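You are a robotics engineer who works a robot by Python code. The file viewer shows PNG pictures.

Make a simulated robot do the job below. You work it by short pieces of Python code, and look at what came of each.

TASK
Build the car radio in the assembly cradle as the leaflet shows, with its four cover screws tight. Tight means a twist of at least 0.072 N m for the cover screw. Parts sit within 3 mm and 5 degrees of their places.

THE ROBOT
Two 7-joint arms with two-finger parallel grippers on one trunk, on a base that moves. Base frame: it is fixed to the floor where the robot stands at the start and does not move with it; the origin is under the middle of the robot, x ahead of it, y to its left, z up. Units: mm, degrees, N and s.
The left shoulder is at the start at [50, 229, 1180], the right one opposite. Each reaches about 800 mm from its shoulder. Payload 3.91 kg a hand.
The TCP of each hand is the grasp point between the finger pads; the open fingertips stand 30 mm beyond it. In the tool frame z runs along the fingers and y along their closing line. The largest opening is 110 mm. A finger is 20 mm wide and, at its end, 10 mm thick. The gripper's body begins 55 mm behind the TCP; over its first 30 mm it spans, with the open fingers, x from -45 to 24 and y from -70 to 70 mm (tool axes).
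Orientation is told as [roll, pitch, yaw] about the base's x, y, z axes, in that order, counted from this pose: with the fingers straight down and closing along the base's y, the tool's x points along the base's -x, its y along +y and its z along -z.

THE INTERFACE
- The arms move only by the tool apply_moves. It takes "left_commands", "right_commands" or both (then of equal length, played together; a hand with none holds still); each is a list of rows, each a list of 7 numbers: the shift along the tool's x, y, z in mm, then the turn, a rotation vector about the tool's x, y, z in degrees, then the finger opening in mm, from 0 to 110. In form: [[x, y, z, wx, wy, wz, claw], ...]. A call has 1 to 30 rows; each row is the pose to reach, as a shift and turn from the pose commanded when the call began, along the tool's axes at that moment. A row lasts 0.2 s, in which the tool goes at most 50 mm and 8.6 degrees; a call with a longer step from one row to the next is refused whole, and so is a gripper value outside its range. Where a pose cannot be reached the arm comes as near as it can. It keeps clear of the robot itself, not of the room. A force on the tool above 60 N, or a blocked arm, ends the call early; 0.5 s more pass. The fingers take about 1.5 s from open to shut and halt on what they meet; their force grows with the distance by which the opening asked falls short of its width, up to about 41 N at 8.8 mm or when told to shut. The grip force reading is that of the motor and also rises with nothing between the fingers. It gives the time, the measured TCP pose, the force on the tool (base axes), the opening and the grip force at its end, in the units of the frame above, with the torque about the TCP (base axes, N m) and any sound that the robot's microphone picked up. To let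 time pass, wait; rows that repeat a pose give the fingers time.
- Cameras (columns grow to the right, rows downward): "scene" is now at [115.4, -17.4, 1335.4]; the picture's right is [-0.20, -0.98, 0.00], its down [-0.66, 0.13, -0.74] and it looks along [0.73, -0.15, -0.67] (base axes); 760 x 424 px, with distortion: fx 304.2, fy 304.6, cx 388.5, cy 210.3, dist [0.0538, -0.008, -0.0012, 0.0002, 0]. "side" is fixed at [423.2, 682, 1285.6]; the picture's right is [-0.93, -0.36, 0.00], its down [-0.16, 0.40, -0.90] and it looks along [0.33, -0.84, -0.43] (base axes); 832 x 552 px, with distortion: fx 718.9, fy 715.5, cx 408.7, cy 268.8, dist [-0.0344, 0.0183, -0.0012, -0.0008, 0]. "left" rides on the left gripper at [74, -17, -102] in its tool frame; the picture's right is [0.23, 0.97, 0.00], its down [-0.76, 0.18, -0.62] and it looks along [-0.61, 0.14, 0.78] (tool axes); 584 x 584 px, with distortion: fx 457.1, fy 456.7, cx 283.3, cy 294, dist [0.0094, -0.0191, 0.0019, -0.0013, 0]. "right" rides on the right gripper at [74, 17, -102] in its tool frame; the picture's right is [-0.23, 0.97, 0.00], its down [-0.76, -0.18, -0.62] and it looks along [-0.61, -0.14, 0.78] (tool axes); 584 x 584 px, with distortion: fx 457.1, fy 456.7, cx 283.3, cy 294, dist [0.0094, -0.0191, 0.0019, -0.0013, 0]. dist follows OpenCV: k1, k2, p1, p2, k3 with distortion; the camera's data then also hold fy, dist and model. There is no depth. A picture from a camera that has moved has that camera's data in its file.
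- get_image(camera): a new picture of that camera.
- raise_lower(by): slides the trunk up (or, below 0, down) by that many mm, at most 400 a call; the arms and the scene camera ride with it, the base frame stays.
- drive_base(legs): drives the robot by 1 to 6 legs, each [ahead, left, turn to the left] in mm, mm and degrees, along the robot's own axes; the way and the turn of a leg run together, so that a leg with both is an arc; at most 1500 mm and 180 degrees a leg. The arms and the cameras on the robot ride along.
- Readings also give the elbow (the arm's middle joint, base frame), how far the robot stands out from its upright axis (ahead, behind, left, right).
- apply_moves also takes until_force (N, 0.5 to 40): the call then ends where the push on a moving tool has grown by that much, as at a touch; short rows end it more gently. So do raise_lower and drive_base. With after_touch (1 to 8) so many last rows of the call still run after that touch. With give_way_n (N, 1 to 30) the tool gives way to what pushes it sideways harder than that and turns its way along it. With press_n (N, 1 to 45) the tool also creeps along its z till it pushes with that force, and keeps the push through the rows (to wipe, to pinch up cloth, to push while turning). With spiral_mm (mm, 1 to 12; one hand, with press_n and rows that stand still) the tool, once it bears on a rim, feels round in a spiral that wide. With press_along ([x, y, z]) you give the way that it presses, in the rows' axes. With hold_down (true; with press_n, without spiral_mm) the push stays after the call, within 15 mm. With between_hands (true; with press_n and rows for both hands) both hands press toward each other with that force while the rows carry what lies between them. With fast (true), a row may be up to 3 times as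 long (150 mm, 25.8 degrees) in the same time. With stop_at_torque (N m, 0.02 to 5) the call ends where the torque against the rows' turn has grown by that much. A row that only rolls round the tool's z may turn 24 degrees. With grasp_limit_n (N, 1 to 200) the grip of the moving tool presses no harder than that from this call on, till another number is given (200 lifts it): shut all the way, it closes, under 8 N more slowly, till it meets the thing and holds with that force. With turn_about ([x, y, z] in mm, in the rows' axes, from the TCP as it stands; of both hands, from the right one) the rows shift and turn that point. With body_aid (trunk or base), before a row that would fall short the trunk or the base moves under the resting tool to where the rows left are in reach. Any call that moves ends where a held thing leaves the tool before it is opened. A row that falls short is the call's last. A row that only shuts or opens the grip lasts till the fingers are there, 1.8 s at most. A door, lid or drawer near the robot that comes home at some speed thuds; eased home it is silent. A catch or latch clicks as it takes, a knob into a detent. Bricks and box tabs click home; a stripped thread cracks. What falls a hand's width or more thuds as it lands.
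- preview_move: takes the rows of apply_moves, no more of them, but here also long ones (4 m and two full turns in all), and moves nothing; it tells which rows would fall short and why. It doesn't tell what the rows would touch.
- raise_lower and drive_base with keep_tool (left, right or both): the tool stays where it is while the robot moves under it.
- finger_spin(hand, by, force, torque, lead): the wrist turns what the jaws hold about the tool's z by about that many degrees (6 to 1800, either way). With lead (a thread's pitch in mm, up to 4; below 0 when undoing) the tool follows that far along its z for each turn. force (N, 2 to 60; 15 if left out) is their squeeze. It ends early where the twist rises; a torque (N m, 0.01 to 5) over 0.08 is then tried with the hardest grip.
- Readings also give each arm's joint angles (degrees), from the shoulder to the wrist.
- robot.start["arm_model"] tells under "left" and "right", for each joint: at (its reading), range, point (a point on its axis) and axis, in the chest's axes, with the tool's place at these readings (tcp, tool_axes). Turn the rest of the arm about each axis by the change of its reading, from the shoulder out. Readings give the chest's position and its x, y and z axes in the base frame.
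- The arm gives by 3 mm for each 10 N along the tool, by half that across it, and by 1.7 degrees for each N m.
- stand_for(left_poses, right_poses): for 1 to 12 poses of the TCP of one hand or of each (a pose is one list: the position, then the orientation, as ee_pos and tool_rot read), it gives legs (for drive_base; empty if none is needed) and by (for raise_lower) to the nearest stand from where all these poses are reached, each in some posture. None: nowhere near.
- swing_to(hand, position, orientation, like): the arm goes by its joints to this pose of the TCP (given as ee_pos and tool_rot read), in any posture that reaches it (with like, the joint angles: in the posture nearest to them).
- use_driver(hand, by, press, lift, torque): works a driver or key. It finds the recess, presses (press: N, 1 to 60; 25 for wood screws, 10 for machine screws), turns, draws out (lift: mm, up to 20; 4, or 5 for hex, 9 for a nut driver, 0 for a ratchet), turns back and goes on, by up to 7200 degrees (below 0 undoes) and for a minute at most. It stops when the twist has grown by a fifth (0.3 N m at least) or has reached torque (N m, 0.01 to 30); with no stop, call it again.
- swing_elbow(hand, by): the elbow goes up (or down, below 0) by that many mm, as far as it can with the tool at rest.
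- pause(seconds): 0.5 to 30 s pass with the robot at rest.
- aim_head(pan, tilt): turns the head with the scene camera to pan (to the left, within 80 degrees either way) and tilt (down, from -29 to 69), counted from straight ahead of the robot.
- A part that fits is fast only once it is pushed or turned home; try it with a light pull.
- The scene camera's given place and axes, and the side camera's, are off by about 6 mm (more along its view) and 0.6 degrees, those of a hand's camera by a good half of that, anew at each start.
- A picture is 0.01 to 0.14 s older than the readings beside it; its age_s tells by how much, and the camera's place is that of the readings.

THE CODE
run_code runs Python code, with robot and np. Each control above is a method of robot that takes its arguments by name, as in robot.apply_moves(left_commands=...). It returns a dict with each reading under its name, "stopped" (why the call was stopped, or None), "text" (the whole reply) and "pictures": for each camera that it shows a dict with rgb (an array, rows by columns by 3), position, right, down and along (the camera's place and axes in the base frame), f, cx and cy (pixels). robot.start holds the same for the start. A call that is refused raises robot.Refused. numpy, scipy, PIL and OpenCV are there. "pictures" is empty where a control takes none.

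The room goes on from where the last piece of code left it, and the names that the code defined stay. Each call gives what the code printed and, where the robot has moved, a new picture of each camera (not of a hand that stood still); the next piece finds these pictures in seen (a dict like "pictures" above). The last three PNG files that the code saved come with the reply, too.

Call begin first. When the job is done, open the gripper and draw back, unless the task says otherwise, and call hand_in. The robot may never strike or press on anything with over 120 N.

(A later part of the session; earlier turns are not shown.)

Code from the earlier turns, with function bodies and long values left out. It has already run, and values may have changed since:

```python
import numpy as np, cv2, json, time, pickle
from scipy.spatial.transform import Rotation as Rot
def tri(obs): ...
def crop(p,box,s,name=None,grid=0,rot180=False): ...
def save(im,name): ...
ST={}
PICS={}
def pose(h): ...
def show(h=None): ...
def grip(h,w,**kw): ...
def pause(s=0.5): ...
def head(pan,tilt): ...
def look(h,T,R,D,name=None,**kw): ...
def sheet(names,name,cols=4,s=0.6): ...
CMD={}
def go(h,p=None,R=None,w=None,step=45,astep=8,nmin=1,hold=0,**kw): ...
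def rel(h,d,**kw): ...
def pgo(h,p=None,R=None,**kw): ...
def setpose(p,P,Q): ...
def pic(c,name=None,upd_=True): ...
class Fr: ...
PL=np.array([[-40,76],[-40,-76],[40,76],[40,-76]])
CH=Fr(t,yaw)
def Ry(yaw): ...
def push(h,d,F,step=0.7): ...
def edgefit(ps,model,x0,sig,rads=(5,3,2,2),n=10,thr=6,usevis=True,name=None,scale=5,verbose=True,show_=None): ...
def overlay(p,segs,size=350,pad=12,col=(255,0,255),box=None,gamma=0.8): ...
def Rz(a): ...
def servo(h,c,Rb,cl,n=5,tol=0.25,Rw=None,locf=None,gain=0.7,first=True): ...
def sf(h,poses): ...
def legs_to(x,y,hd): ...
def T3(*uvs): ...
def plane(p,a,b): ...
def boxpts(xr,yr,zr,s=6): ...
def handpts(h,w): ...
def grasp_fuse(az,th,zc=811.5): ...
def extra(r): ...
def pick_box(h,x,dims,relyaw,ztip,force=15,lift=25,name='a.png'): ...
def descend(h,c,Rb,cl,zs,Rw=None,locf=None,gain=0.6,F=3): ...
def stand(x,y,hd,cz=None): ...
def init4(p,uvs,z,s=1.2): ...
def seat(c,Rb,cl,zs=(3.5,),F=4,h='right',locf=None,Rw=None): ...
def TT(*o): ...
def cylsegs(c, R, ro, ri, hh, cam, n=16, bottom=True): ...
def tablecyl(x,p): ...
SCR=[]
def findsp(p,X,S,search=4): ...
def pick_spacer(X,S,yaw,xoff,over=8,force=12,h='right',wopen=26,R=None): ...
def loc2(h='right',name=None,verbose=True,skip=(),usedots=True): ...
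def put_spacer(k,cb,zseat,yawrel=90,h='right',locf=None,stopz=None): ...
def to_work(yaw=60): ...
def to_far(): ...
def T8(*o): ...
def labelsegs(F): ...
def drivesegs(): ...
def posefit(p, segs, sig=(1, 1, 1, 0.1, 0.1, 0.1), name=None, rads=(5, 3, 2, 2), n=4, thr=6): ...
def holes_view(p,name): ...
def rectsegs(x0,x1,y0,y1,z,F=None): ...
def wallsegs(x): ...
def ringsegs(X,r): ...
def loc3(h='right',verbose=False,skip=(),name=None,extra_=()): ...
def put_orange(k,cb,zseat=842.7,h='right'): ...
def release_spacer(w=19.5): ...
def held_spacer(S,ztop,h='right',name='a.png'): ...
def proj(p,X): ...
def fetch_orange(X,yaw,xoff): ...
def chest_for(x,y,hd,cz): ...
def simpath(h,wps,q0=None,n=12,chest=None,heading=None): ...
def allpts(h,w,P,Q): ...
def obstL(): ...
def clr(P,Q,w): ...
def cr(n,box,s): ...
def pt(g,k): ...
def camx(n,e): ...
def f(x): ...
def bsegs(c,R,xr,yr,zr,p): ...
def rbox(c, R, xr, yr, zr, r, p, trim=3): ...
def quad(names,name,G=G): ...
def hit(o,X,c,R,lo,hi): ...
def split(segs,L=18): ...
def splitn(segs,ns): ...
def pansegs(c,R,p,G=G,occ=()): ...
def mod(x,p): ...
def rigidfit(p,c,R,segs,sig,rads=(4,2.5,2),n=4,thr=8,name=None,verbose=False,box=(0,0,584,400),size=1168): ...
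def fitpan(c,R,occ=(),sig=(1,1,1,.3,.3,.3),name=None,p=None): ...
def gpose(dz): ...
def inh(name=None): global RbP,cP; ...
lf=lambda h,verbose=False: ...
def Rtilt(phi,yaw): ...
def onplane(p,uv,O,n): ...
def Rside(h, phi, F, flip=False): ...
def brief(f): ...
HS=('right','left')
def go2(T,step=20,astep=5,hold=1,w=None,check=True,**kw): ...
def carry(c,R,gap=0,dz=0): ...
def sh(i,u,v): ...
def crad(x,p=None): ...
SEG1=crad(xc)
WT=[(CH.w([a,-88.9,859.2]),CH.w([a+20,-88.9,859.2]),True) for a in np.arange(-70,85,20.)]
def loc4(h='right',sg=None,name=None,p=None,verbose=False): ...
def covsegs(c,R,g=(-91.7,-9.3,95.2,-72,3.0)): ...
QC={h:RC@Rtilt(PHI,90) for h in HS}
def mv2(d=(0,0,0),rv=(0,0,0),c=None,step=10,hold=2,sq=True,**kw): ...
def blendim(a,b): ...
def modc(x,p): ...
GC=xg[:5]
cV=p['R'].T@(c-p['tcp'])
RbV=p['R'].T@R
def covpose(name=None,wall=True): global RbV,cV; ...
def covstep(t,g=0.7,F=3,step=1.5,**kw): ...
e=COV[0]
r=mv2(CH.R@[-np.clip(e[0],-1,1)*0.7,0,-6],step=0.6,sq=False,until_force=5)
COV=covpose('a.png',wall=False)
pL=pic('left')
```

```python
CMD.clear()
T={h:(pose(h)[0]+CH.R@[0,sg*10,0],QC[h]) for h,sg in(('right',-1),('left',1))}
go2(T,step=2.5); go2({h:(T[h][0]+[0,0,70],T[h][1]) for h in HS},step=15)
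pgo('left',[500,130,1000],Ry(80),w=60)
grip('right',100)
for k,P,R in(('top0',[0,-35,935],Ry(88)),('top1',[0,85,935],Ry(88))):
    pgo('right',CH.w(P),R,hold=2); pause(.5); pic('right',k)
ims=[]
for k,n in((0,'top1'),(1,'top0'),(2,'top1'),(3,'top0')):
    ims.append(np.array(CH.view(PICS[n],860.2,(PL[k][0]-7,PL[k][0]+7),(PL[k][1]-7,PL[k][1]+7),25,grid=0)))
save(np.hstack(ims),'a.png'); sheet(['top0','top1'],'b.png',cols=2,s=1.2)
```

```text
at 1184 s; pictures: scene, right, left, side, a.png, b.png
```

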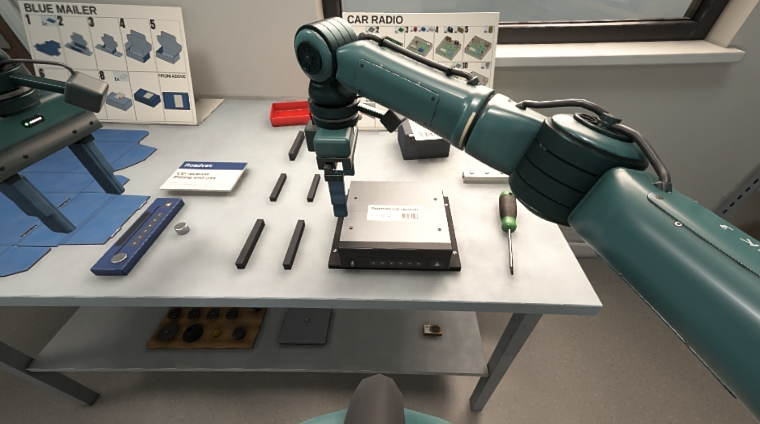

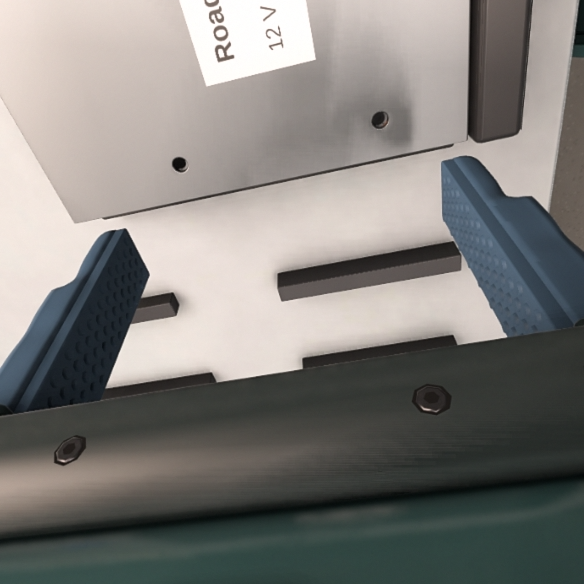

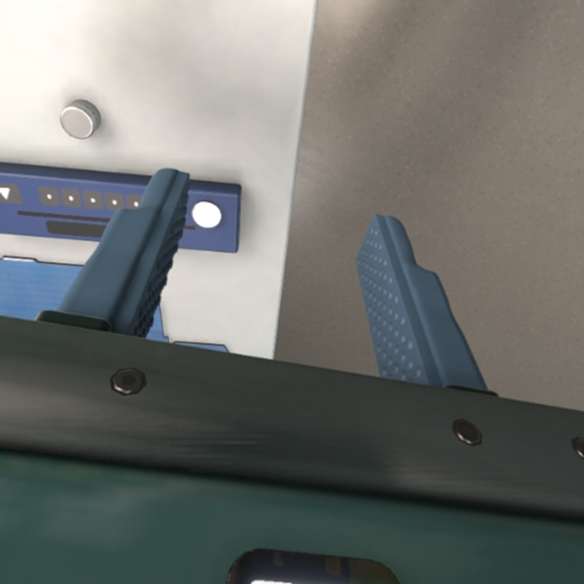

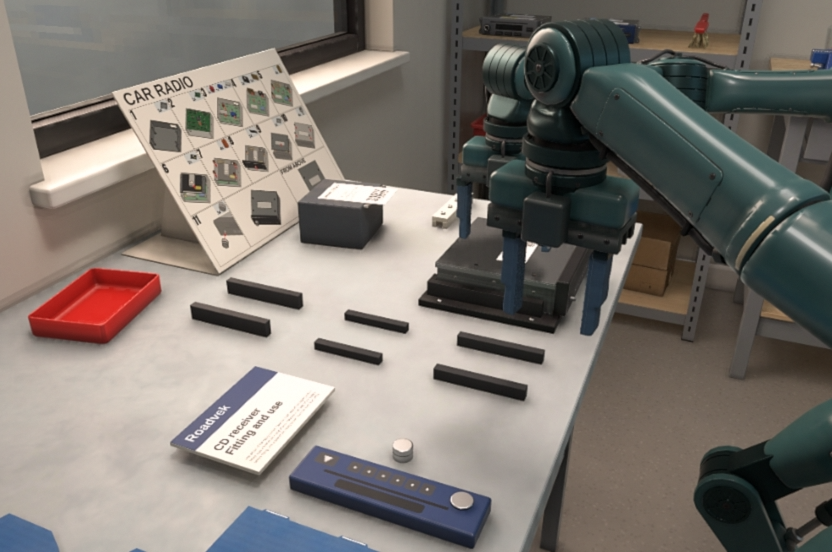

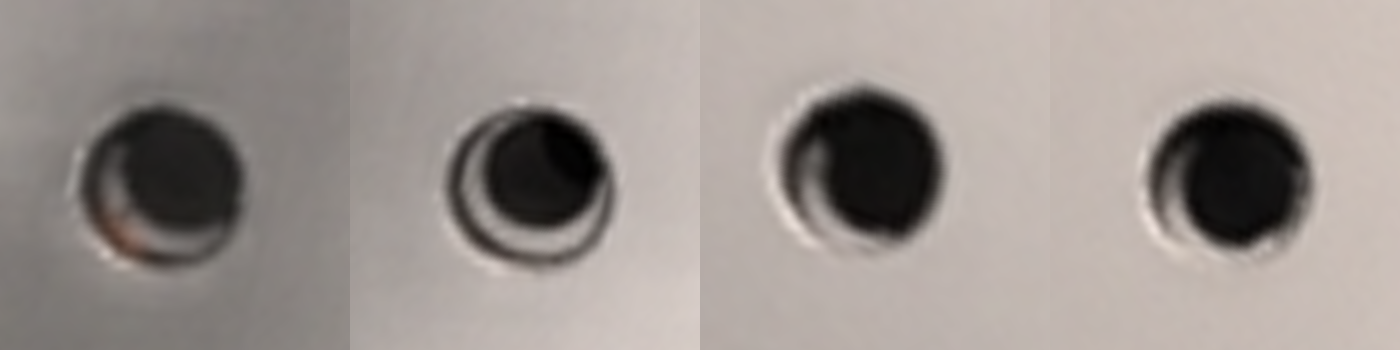

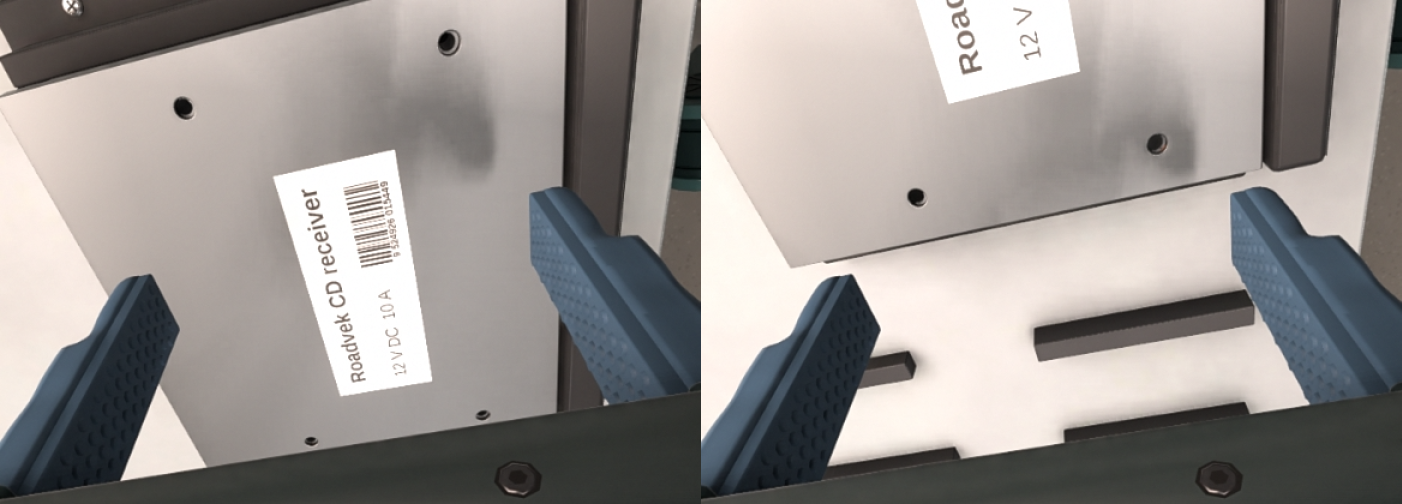

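```python
pgo('right',CH.w([10,0,905]),Ry(88),w=6,hold=3); 
r=go('right',CH.w([10,0,894]),Ry(88),step=3,until_force=3)
r=push('right',[0,0,-8],10,step=0.7); rel('right',[0,0,50])
pgo('right',[680,-400,960],Ry(60),w=70)
stand(200,-290,15,1130); head(-30,40)
print(SCR)
for k,T,R,D in(('sc0',[784,-490,822],[0,0,0],190),('sc1',[784,-470,822],[0,0,90],185),('sc2',[784,-520,822],[0,0,45],170),('sd0',[640,-485,815],[0,0,90],280),('sd1',[680,-495,815],[0,0,0],260)):
    look('right',np.array(T,float),R,D,k)
sheet(['sc0','sc1','sc2','sd0','sd1'],'a.png',cols=3,s=0.9); show('right')
```

```text
push -> [620.2, -251.8, 891.2] [0.0, -0.1, 7.5] [0.01, 0.03, -0.02] w 6.4
base [199.5, -287.9, 14.9] chest [198.2, -292.0, 1123.9]
[array([ 782.45, -541.46,  823.58]), array([ 783.73, -506.87,  824.59]), array([ 784.82, -472.38,  825.35]), array([ 786.63, -437.45,  824.43])]
right pos [645.3, -487.3, 973.6] rot [0.1, -0.1, -0.1] F [0.0, -0.4, 0.0] T [0.03, 0.02, 0.0] w 69.9 gf 0.2 q [75.7, 69.3, -65.4, 119.4, 91.2, -102.2, 64.1]
at 1211 s; pictures: scene, right, left, side, a.png
```

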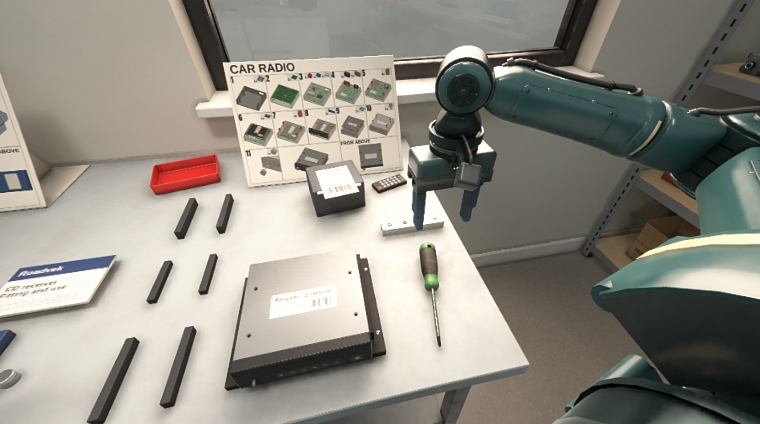

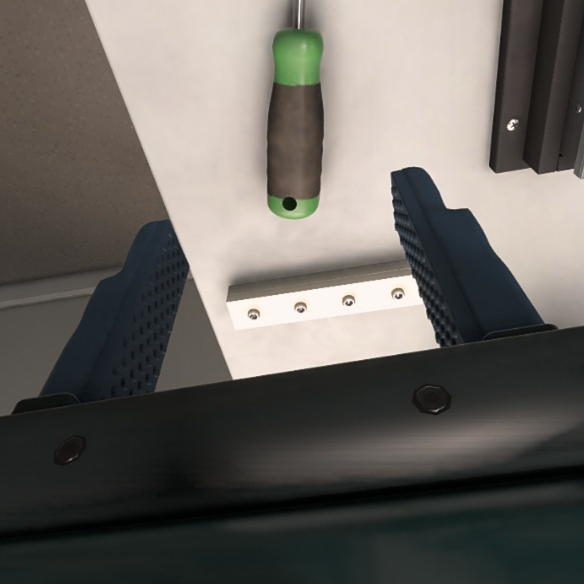

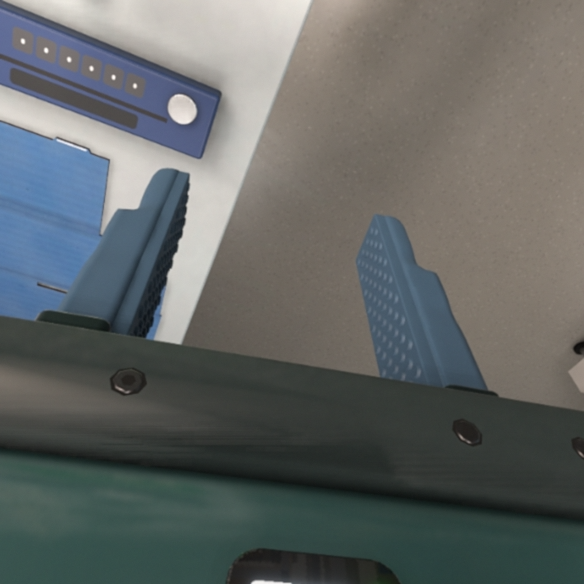

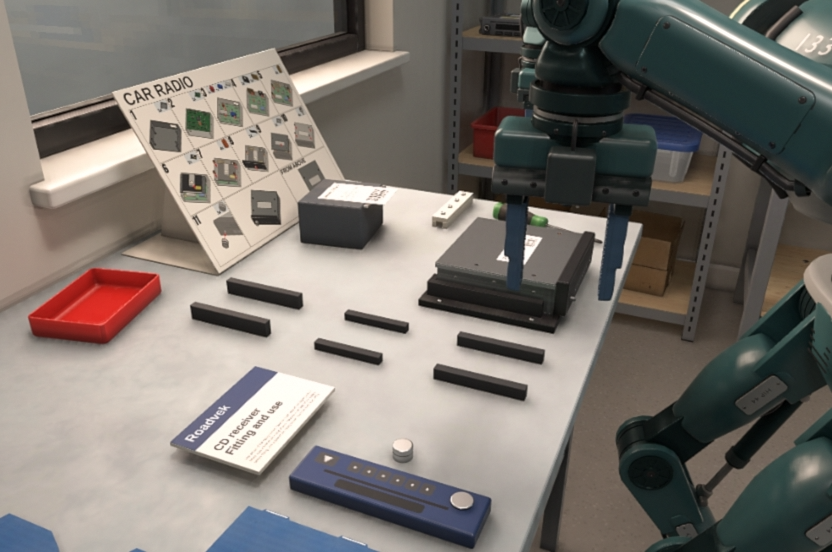

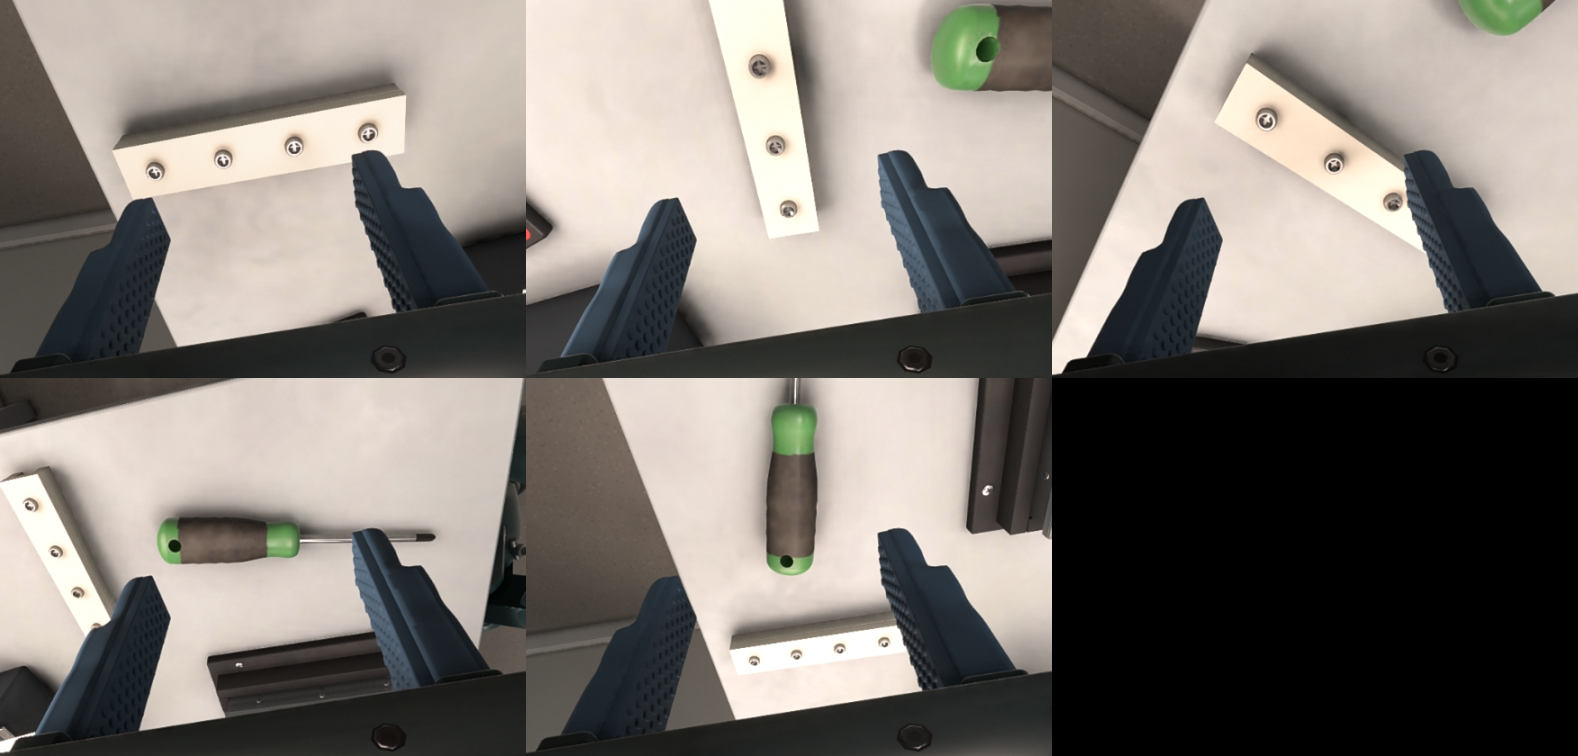

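```python
pgo('right',[740,-490,900],Ry(0)); pgo('right',[755,-490,872],Rtilt(30,0),step=15,hold=2); pause(.5); pic('right','sc3')
pgo('right',[760,-490,910],Ry(30))
ims=[]
for n in['sc0','sc1','sc2','sc3']:
    u=proj(PICS[n],np.array([783.7,-506.9,822])).astype(int); ims.append(np.array(crop(PICS[n],(u[0]-20,u[1]-20,u[0]+20,u[1]+20),10)))
save(np.hstack(ims),'a.png'); save(crop(PICS['sc3'],(0,0,584,400),2),'b.png')
save(crop(seen['side'],(420,180,490,235),12),'c.png')
```

```text
at 1215 s; pictures: scene, right, side, a.png, b.png, c.png
```

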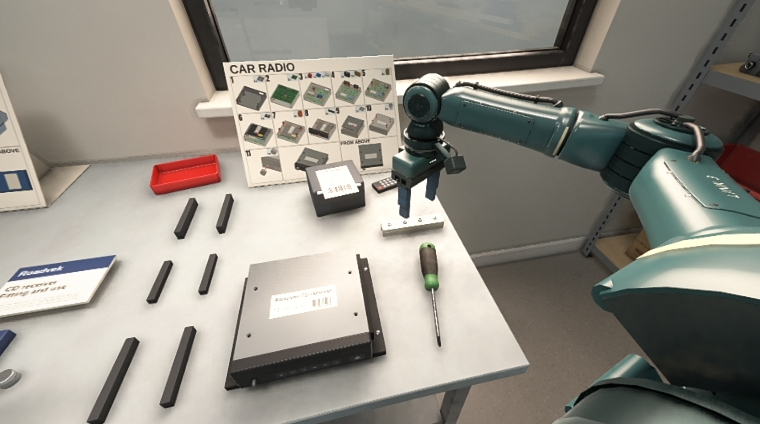

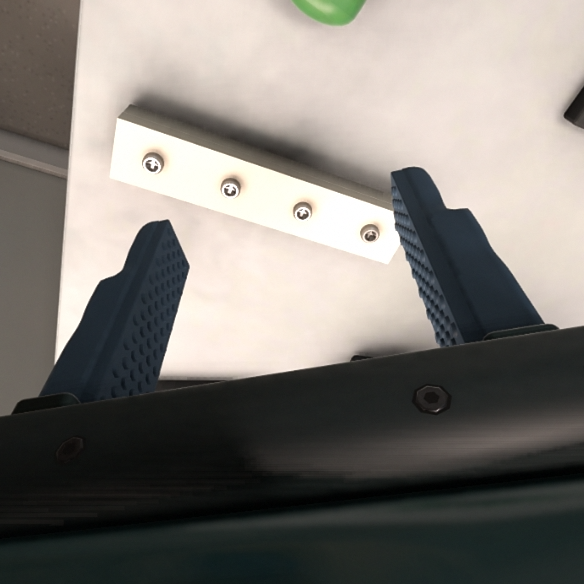

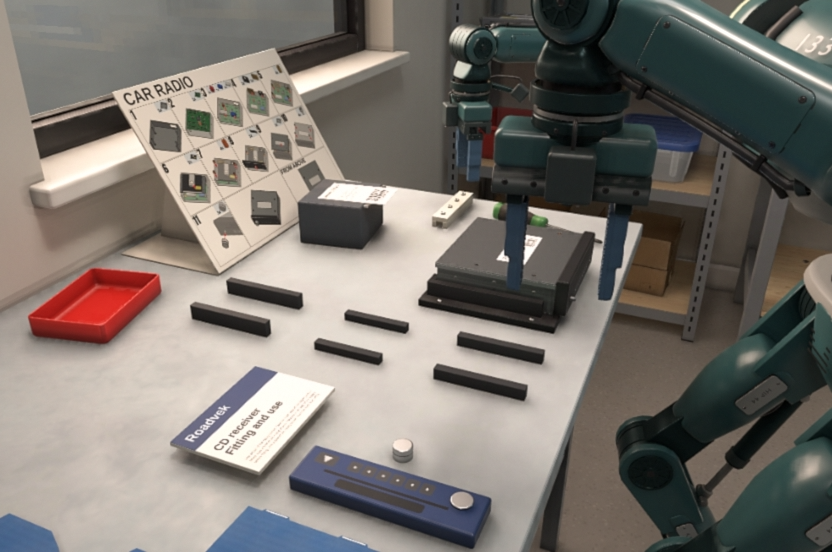

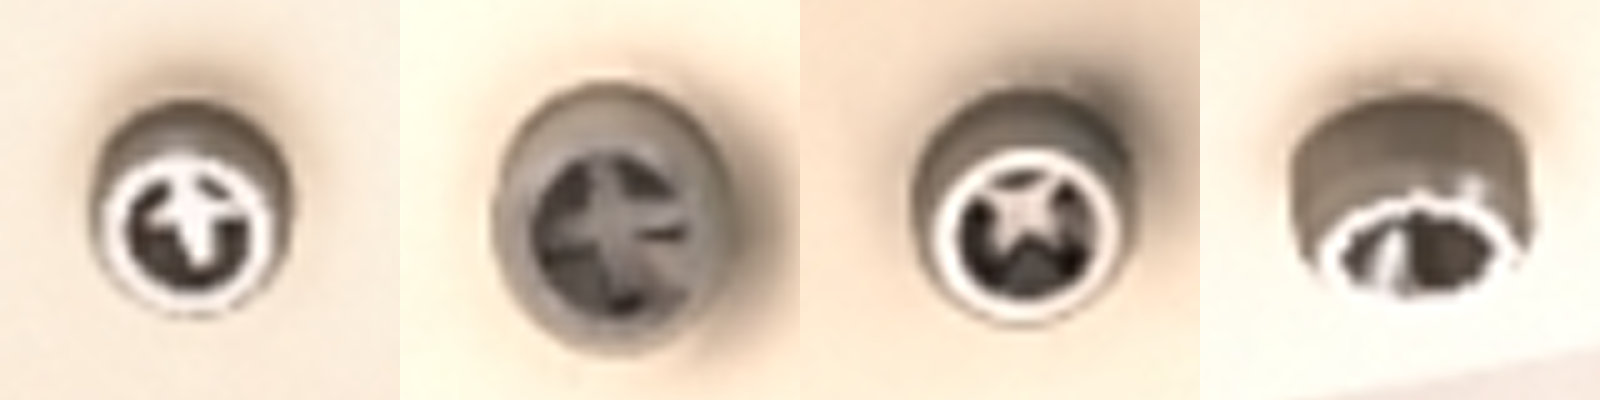

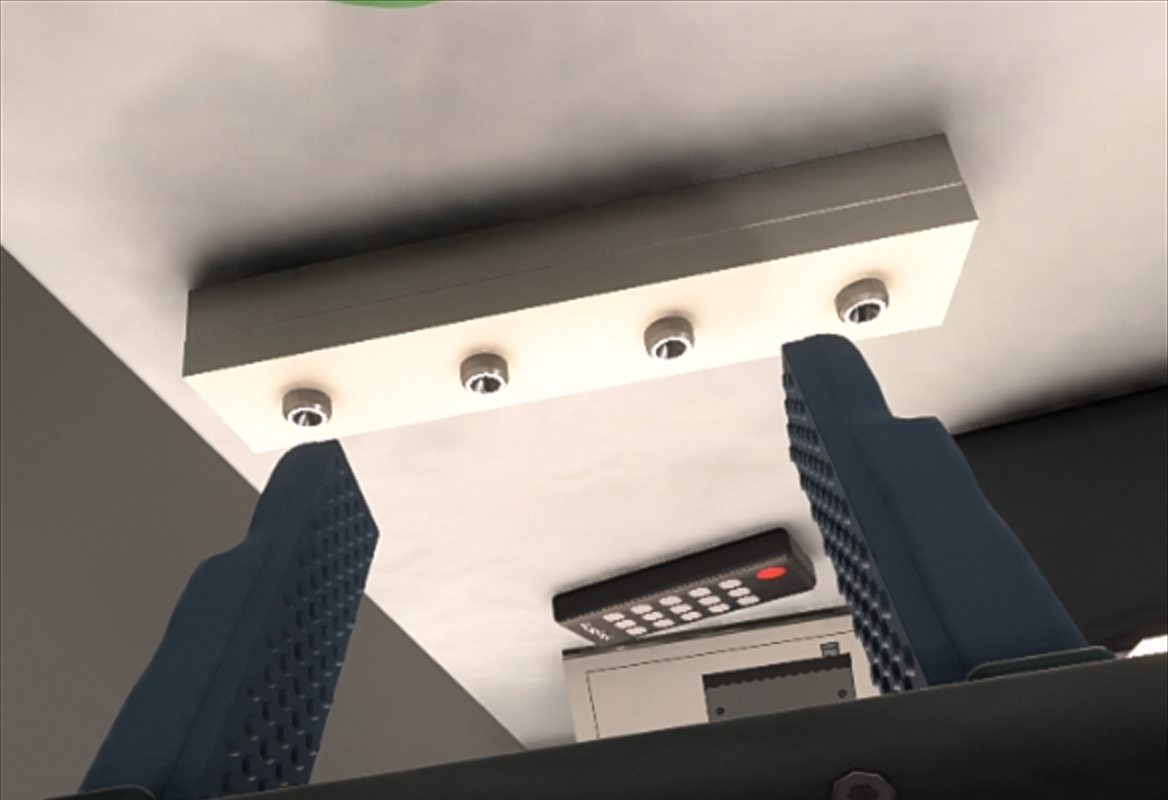

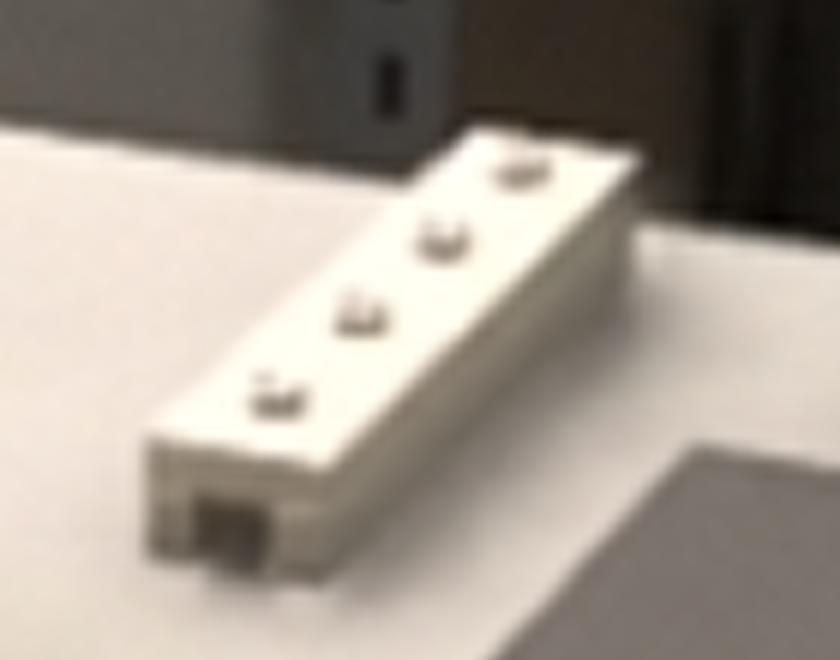

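```python
def sh(i,u,v): return (PICS[['sc0','sc1','sc2','sd0','sd1'][i]],np.array([(u-526*(i%3))/0.9,(v-378*(i//3))/0.9]))
s3=lambda u,v:(PICS['sc3'],np.array([u/2,v/2]))
F={'c_nr':[sh(0,114,150),sh(2,1250,66),s3(183,377),sh(4,730,648)],'c_nl':[sh(0,406,95),sh(1,819,230),s3(978,219)],'c_fr':[sh(2,1215,122),s3(255,453),sh(4,738,674)],'c_fl':[sh(0,404,152),sh(1,770,238),s3(941,324)],
 's0':[sh(0,155,173),sh(2,1266,121),s3(306,417)],'s1':[sh(0,223,161),sh(1,760,68),sh(2,1334,165),s3(486,382)],'s2':[sh(0,294,148),sh(1,776,147),sh(2,1393,204),s3(671,347)],'s3':[sh(0,369,135),sh(1,789,211),s3(864,310)]}
XX={}
for k,o in F.items(): X,e=tri(o); XX[k]=X; print(k,X.round(1),e)
S4=np.array([XX['s%d'%i] for i in range(4)]); d=S4[3]-S4[0]; BAR=Fr(S4.mean(0)[:2],np.degrees(np.arctan2(-d[0],d[1])))
for k in XX: print(k,BAR.l(XX[k]).round(1))
```

```text
c_nr [ 767.1 -557.3  821. ] [1.6, 3.6, 1.4, 1.1]
c_nl [ 773.2 -419.2  820.4] [1.8, 0.5, 1.8]
c_fr [ 794.6 -559.1  821.2] [0.8, 0.4, 0.5]
c_fl [ 800.2 -420.5  821.1] [1.4, 0.4, 1.2]
s0 [ 782.  -541.6  824.3] [0.9, 0.7, 0.6]
s1 [ 783.3 -506.6  824.4] [1.9, 1.0, 0.2, 1.5]
s2 [ 784.8 -472.   824.3] [1.8, 0.8, 0.3, 1.7]
s3 [ 786.2 -437.1  824.3] [2.0, 0.7, 1.5]
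c_nr [-14.3 -68.6 821. ]
c_nl [-13.7  69.7 820.4]
c_fr [ 13.3 -69.3 821.2]
c_fl [ 13.4  69.4 821.1]
s0 [  0.  -52.3 824.3]
s1 [ -0.1 -17.3 824.4]
s2 [  0.   17.3 824.3]
s3 [  0.   52.3 824.3]
at 1215 s; pictures: none, as the robot has not moved
```

```python
def headsegs(c,R,p,g=(4.3,3.3,2.6,4.6)):
    # c: middle of the head's underside; R[:,2] is the screw's up axis
    r,hs,rr,ht=g; o=R.T@(np.array(p['position'])-c); a0=np.arctan2(o[1],o[0]); w=lambda rad,a,z:c+R@np.array([rad*np.cos(a),rad*np.sin(a),z]); s=[]
    an=a0+np.radians(np.linspace(-88,88,9)); s+=[(w(r,a,0),w(r,b,0),True) for a,b in zip(an[:-1],an[1:])]
    s+=[(w(r,a0+sg*np.radians(88),0),w(r,a0+sg*np.radians(88),hs),True) for sg in(-1,1)]
    an=a0+np.radians(np.linspace(100,260,7)); s+=[(w(rr,a,ht),w(rr,b,ht),True) for a,b in zip(an[:-1],an[1:])]
    return s
ps=[PICS[n] for n in['sc0','sc1','sc2','sc3']]
for i,p in enumerate(ps): p['idx']=i
YS=[-52.3,-17.4,17.4,52.3]
def barsegs(e=np.zeros(3),z=820.7):
    C=[BAR.w([x,y,z])+e for x,y in((-13.7,-69.5),(-13.7,69.5),(13.7,69.5),(13.7,-69.5))]
    return splitn([(C[i],C[(i+1)%4],True) for i in range(4)],[6,2,6,2])
def modh(x,p):
    e=x[5+3*p['idx']:8+3*p['idx']]
    return barsegs(e,x[4])+[s for y in YS for s in headsegs(BAR.w([0,y,x[4]])+e,np.eye(3),p,x[:4])]
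xh=edgefit(ps,modh,np.r_[4.3,3.3,2.6,4.4,820.7,np.zeros(12)],np.r_[.4,.1,.4,.7,1,[.6]*12],rads=(3,2,1.5),n=3,thr=8)
ims=[]
for p in ps:
    u=proj(p,np.array([783.7,-506.9,822])).astype(int); ims.append(overlay(p,modh(xh,p),size=400,box=(u[0]-20,u[1]-20,u[0]+20,u[1]+20)))
save(np.hstack(ims),'a.png')
```

```text
fit [  4.52   3.3    2.6    4.4  821.22  -0.09  -0.67   0.37   0.09  -0.16   0.25  -0.09   0.08  -0.08  -0.68   0.29  -0.35] n 367 med px 0.25
at 1215 s; pictures: a.png
```

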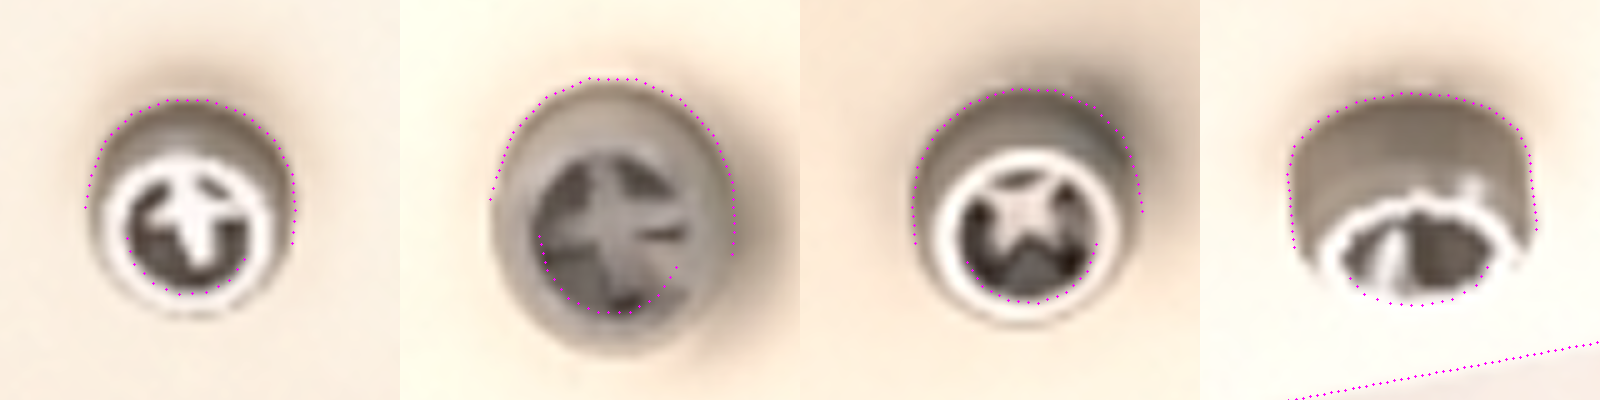

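```python
GH=(4.5,3.0,2.7,4.0); ZBAR=821.2; LEFT=[0,1,2,3]
def seehead(X,sig=(1,1,.5,.01,.01,.01),extra=(),name=None,p=None):
    p=p or pic('right'); S=headsegs(X,np.eye(3),p,GH)[:10]+list(extra)
    c,R=rigidfit(p,X,np.eye(3),S,sig,rads=(4,2.5,1.5),n=3,thr=8)
    if name:
        u=proj(p,c).astype(int); save(overlay(p,headsegs(c,np.eye(3),p,GH),size=600,box=(u[0]-40,u[1]-35,u[0]+40,u[1]+45)),name)
    return c,p['R'].T@(c-p['tcp'])
def pick_screw(i,yaw=0,force=15):
    h='right'; Q=Ry(yaw); X=BAR.w([0,YS[i],ZBAR])
    pgo(h,X+[0,0,70],Q,w=19,step=30,hold=1); go(h,X+[0,0,42],Q,step=8,hold=2)
    X,t=seehead(X,extra=barsegs(z=ZBAR)); print('in tool',t.round(2))
    go(h,X+[0,0,32.5],Q,step=2,hold=1,until_force=3); X,t=seehead(X); print('in tool',t.round(2))
    P0=CMD[h][0]; r=go(h,np.r_[P0[:2]+0.7*(X[:2]-P0[:2]),P0[2]-5],Q,step=0.6,until_force=2.5)
    if not r['stopped']: raise RuntimeError('no touch')
    for it in range(4):
        p=pic(h); X=p['tcp']+p['R']@np.array([*(p['R'].T@(X-p['tcp']))[:2],30.0 if it==0 else 30.4]); X,t=seehead(X,sig=(1,1,.1,.01,.01,.01),p=p,name='a.png'); print('in tool',t.round(2),ST[h+'_ee_pos'],ST[h+'_ft_force'])
        if it>0 and abs(t[0])<0.35 and abs(t[1])<0.6: break
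        P0,Q0=CMD[h]; go(h,P0+Q0@np.array([t[0]*0.7,t[1]*0.7,-0.4 if it==0 else 0]),Q0,hold=2)
    grip(h,0,grasp_limit_n=force); pause(.5); print('w',ST[h+'_width'],'gf',ST[h+'_gripper_force'],ST[h+'_ft_force'])
    return t
t=pick_screw(3); show('right'); save(crop(pic('right'),(220,150,340,270),6),'b.png')
```

```text
in tool [ 0.31  0.03 39.41]
in tool [-1.87  0.87 32.25]
Traceback (most recent call last):
  File "code164", line 21, in <module>
    t=pick_screw(3); show('right'); save(crop(pic('right'),(220,150,340,270),6),'b.png')
  File "code164", line 14, in pick_screw
    if not r['stopped']: raise RuntimeError('no touch')
                         ^^^^^^^^^^^^^^^^^^^^^^^^^^^^^^
RuntimeError: no touch
at 1222 s; pictures: scene, right, side
```

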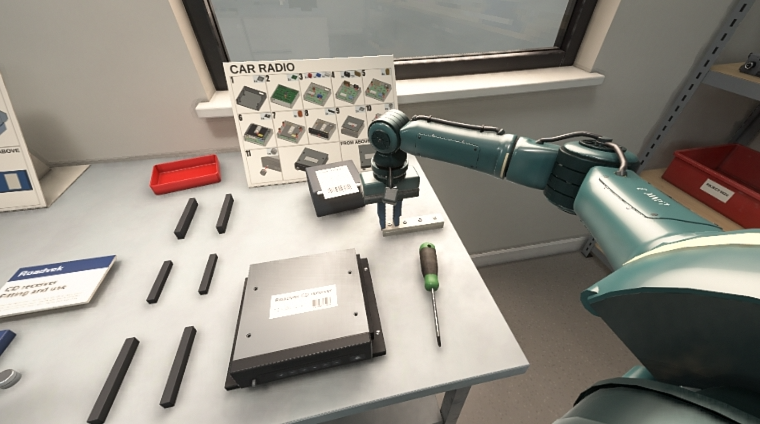

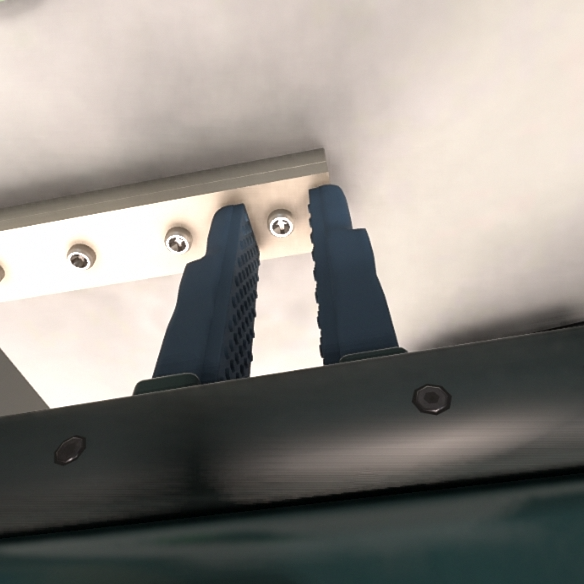

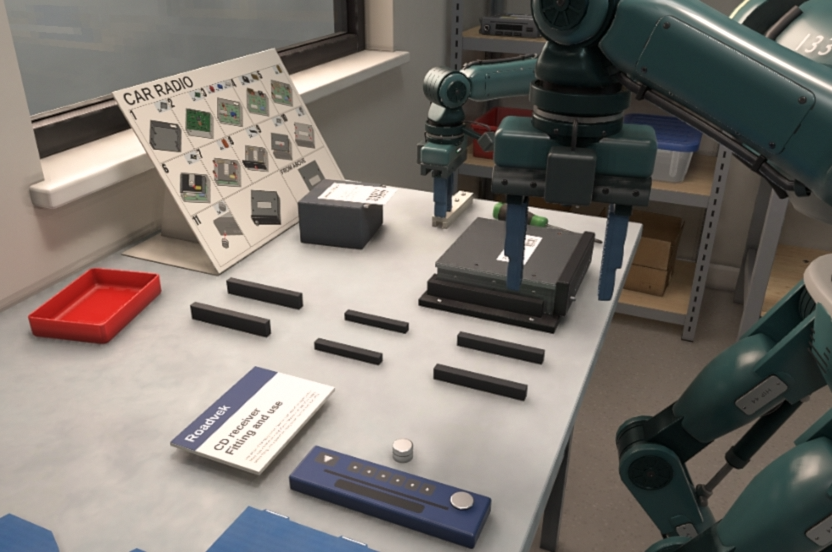

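```python
show('right')
def pick_screw(i,yaw=0,force=15,start=True):
    h='right'; Q=Ry(yaw); X=BAR.w([0,YS[i],ZBAR])
    if start:
        pgo(h,X+[0,0,70],Q,w=19,step=30,hold=1); go(h,X+[0,0,40],Q,step=8,hold=2)
        X,t=seehead(X,sig=(1,1,.1,.01,.01,.01)); print('in tool',t.round(2))
        go(h,X+[0,0,32.5],Q,step=2,hold=1,until_force=3)
    X,t=seehead(X,sig=(1,1,.1,.01,.01,.01)); print('in tool',t.round(2))
    P0=CMD[h][0]; r=go(h,np.r_[P0[:2]+0.7*(X[:2]-P0[:2]),P0[2]-6],Q,step=0.6,until_force=2.5)
    if not r['stopped']: raise RuntimeError('no touch')
    for it in range(4):
        p=pic(h); X=p['tcp']+p['R']@np.array([*(p['R'].T@(X-p['tcp']))[:2],30.0 if it==0 else 30.4]); X,t=seehead(X,sig=(1,1,.1,.01,.01,.01),p=p,name='a.png'); print('in tool',t.round(2),ST[h+'_ee_pos'],ST[h+'_ft_force'])
        if it>0 and abs(t[0])<0.35 and abs(t[1])<0.6: break
        if it==3: break
        P0,Q0=CMD[h]; go(h,P0+Q0@np.array([t[0]*0.7,t[1]*0.7,-0.4 if it==0 else 0]),Q0,hold=2)
    grip(h,0,grasp_limit_n=force); pause(.5); print('w',ST[h+'_width'],'gf',ST[h+'_gripper_force'],ST[h+'_ft_force'])
    return t
t=pick_screw(3,start=False); show('right'); save(crop(pic('right'),(220,150,340,270),6),'b.png')
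```

```text
right pos [786.7, -436.6, 851.0] rot [0.0, -0.2, -0.1] F [0.3, 0.1, -0.1] T [0.01, 0.0, -0.01] w 19.1 gf 0.0 q [70.4, 45.7, -74.4, 80.3, 76.2, -88.8, 48.1]
in tool [ 0.69 -0.44 29.07]
  >> stopped in row 7 (right hand): force stop
in tool [-0.19 -0.81 30.  ] [787.0, -435.3, 850.6] [-0.3, 0.2, 0.1]
in tool [-0.39 -0.79 30.4 ] [787.0, -435.4, 850.6] [0.6, -0.3, -0.4]
in tool [ 0.42  0.5  30.4 ] [788.3, -437.9, 850.4] [0.3, -0.1, -0.8]
in tool [-0.58  0.21 30.4 ] [787.5, -437.5, 850.4] [0.1, -0.9, 0.6]
w 8.4 gf 14.8 [-0.1, -0.4, 0.6]
right pos [788.0, -437.0, 850.5] rot [0.1, 0.1, 0.1] F [-0.1, -0.4, 0.6] T [-0.03, -0.01, 0.01] w 8.4 gf 14.8 q [70.3, 45.6, -74.2, 79.8, 76.5, -89.0, 47.3]
at 1227 s; pictures: scene, right, side, a.png, b.png
```

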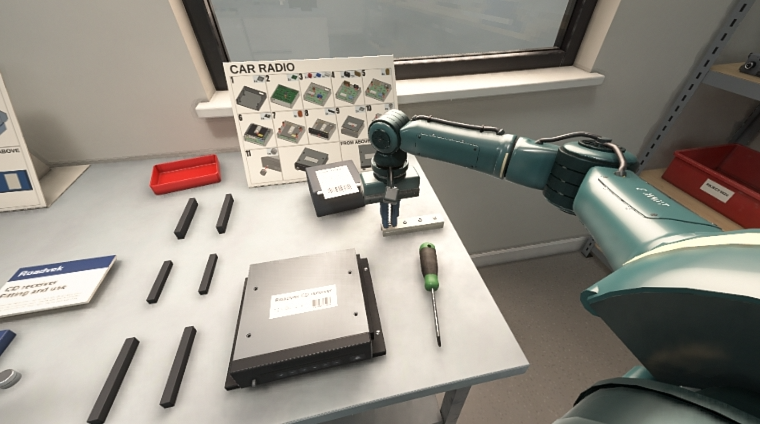

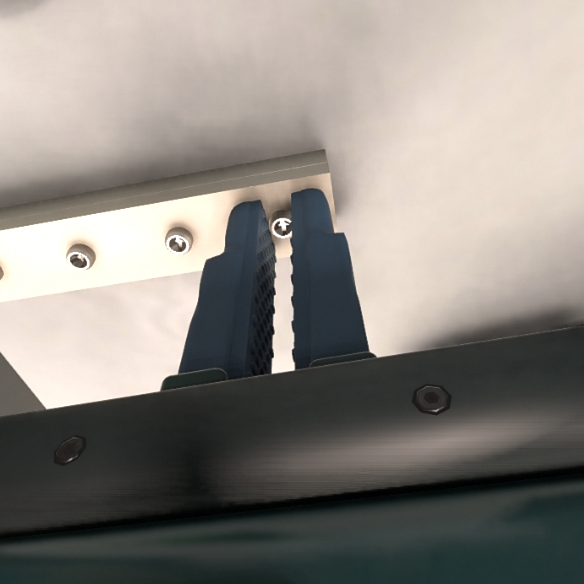

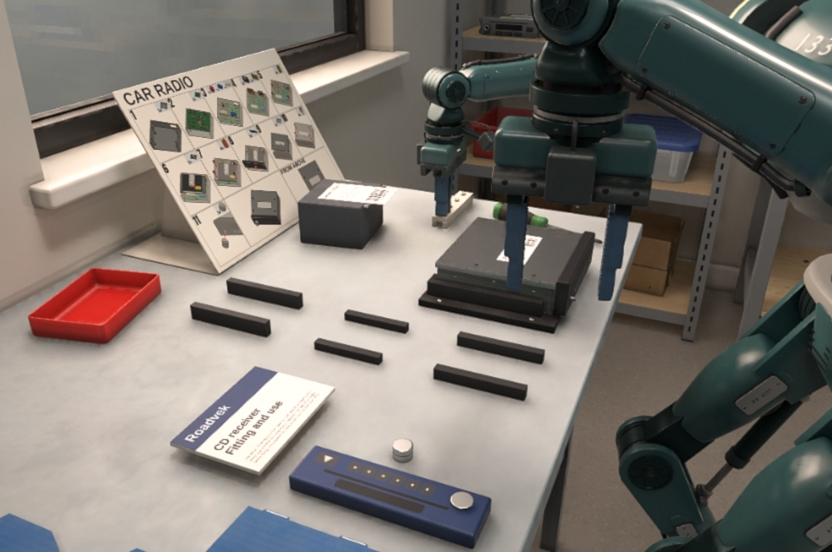

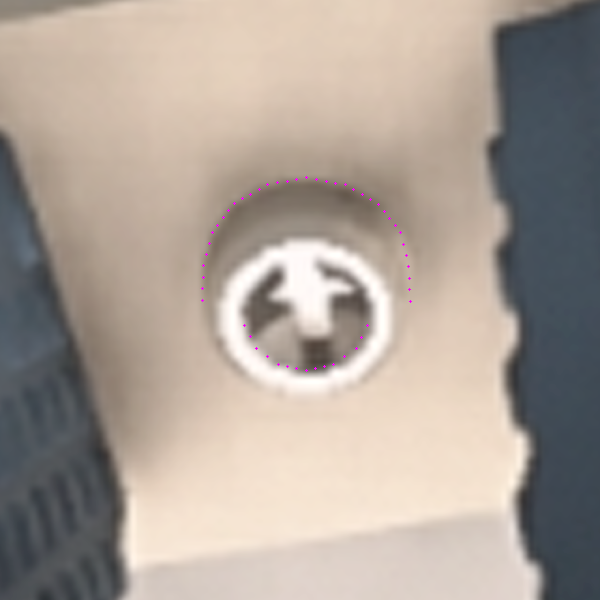

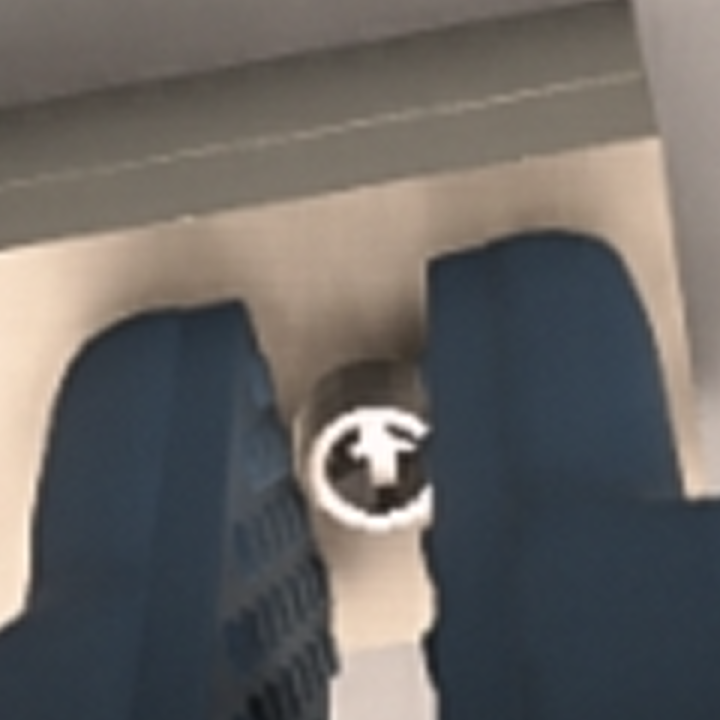

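```python
r=rel('right',[0,0,22],step=2,until_force=5); rel('right',[0,0,25]); pgo('right',[740,-420,920],Ry(20),hold=2)
p=pic('right','sc_held'); t=setpose(p,np.zeros(3),np.eye(3))
Rd=np.diag([1.,-1,-1])
sg=headsegs(np.array([-0.5,0,30.3]),Rd,t,GH)+cylsegs(np.array([-0.5,0,30.3+12]),Rd,2.0,0,12,t)
save(np.hstack([np.array(crop(p,(250,170,320,250),9)),np.array(overlay(t,sg,size=630,box=(250,170,320,250)))]),'a.png'); show('right')
```

```text
right pos [738.2, -420.2, 919.0] rot [-0.4, 0.0, 19.8] F [0.4, 0.1, 0.1] T [-0.02, -0.01, 0.0] w 8.4 gf 14.7 q [74.7, 49.6, -71.3, 95.3, 80.4, -97.9, 38.5]
at 1232 s; pictures: scene, right, side, a.png
```

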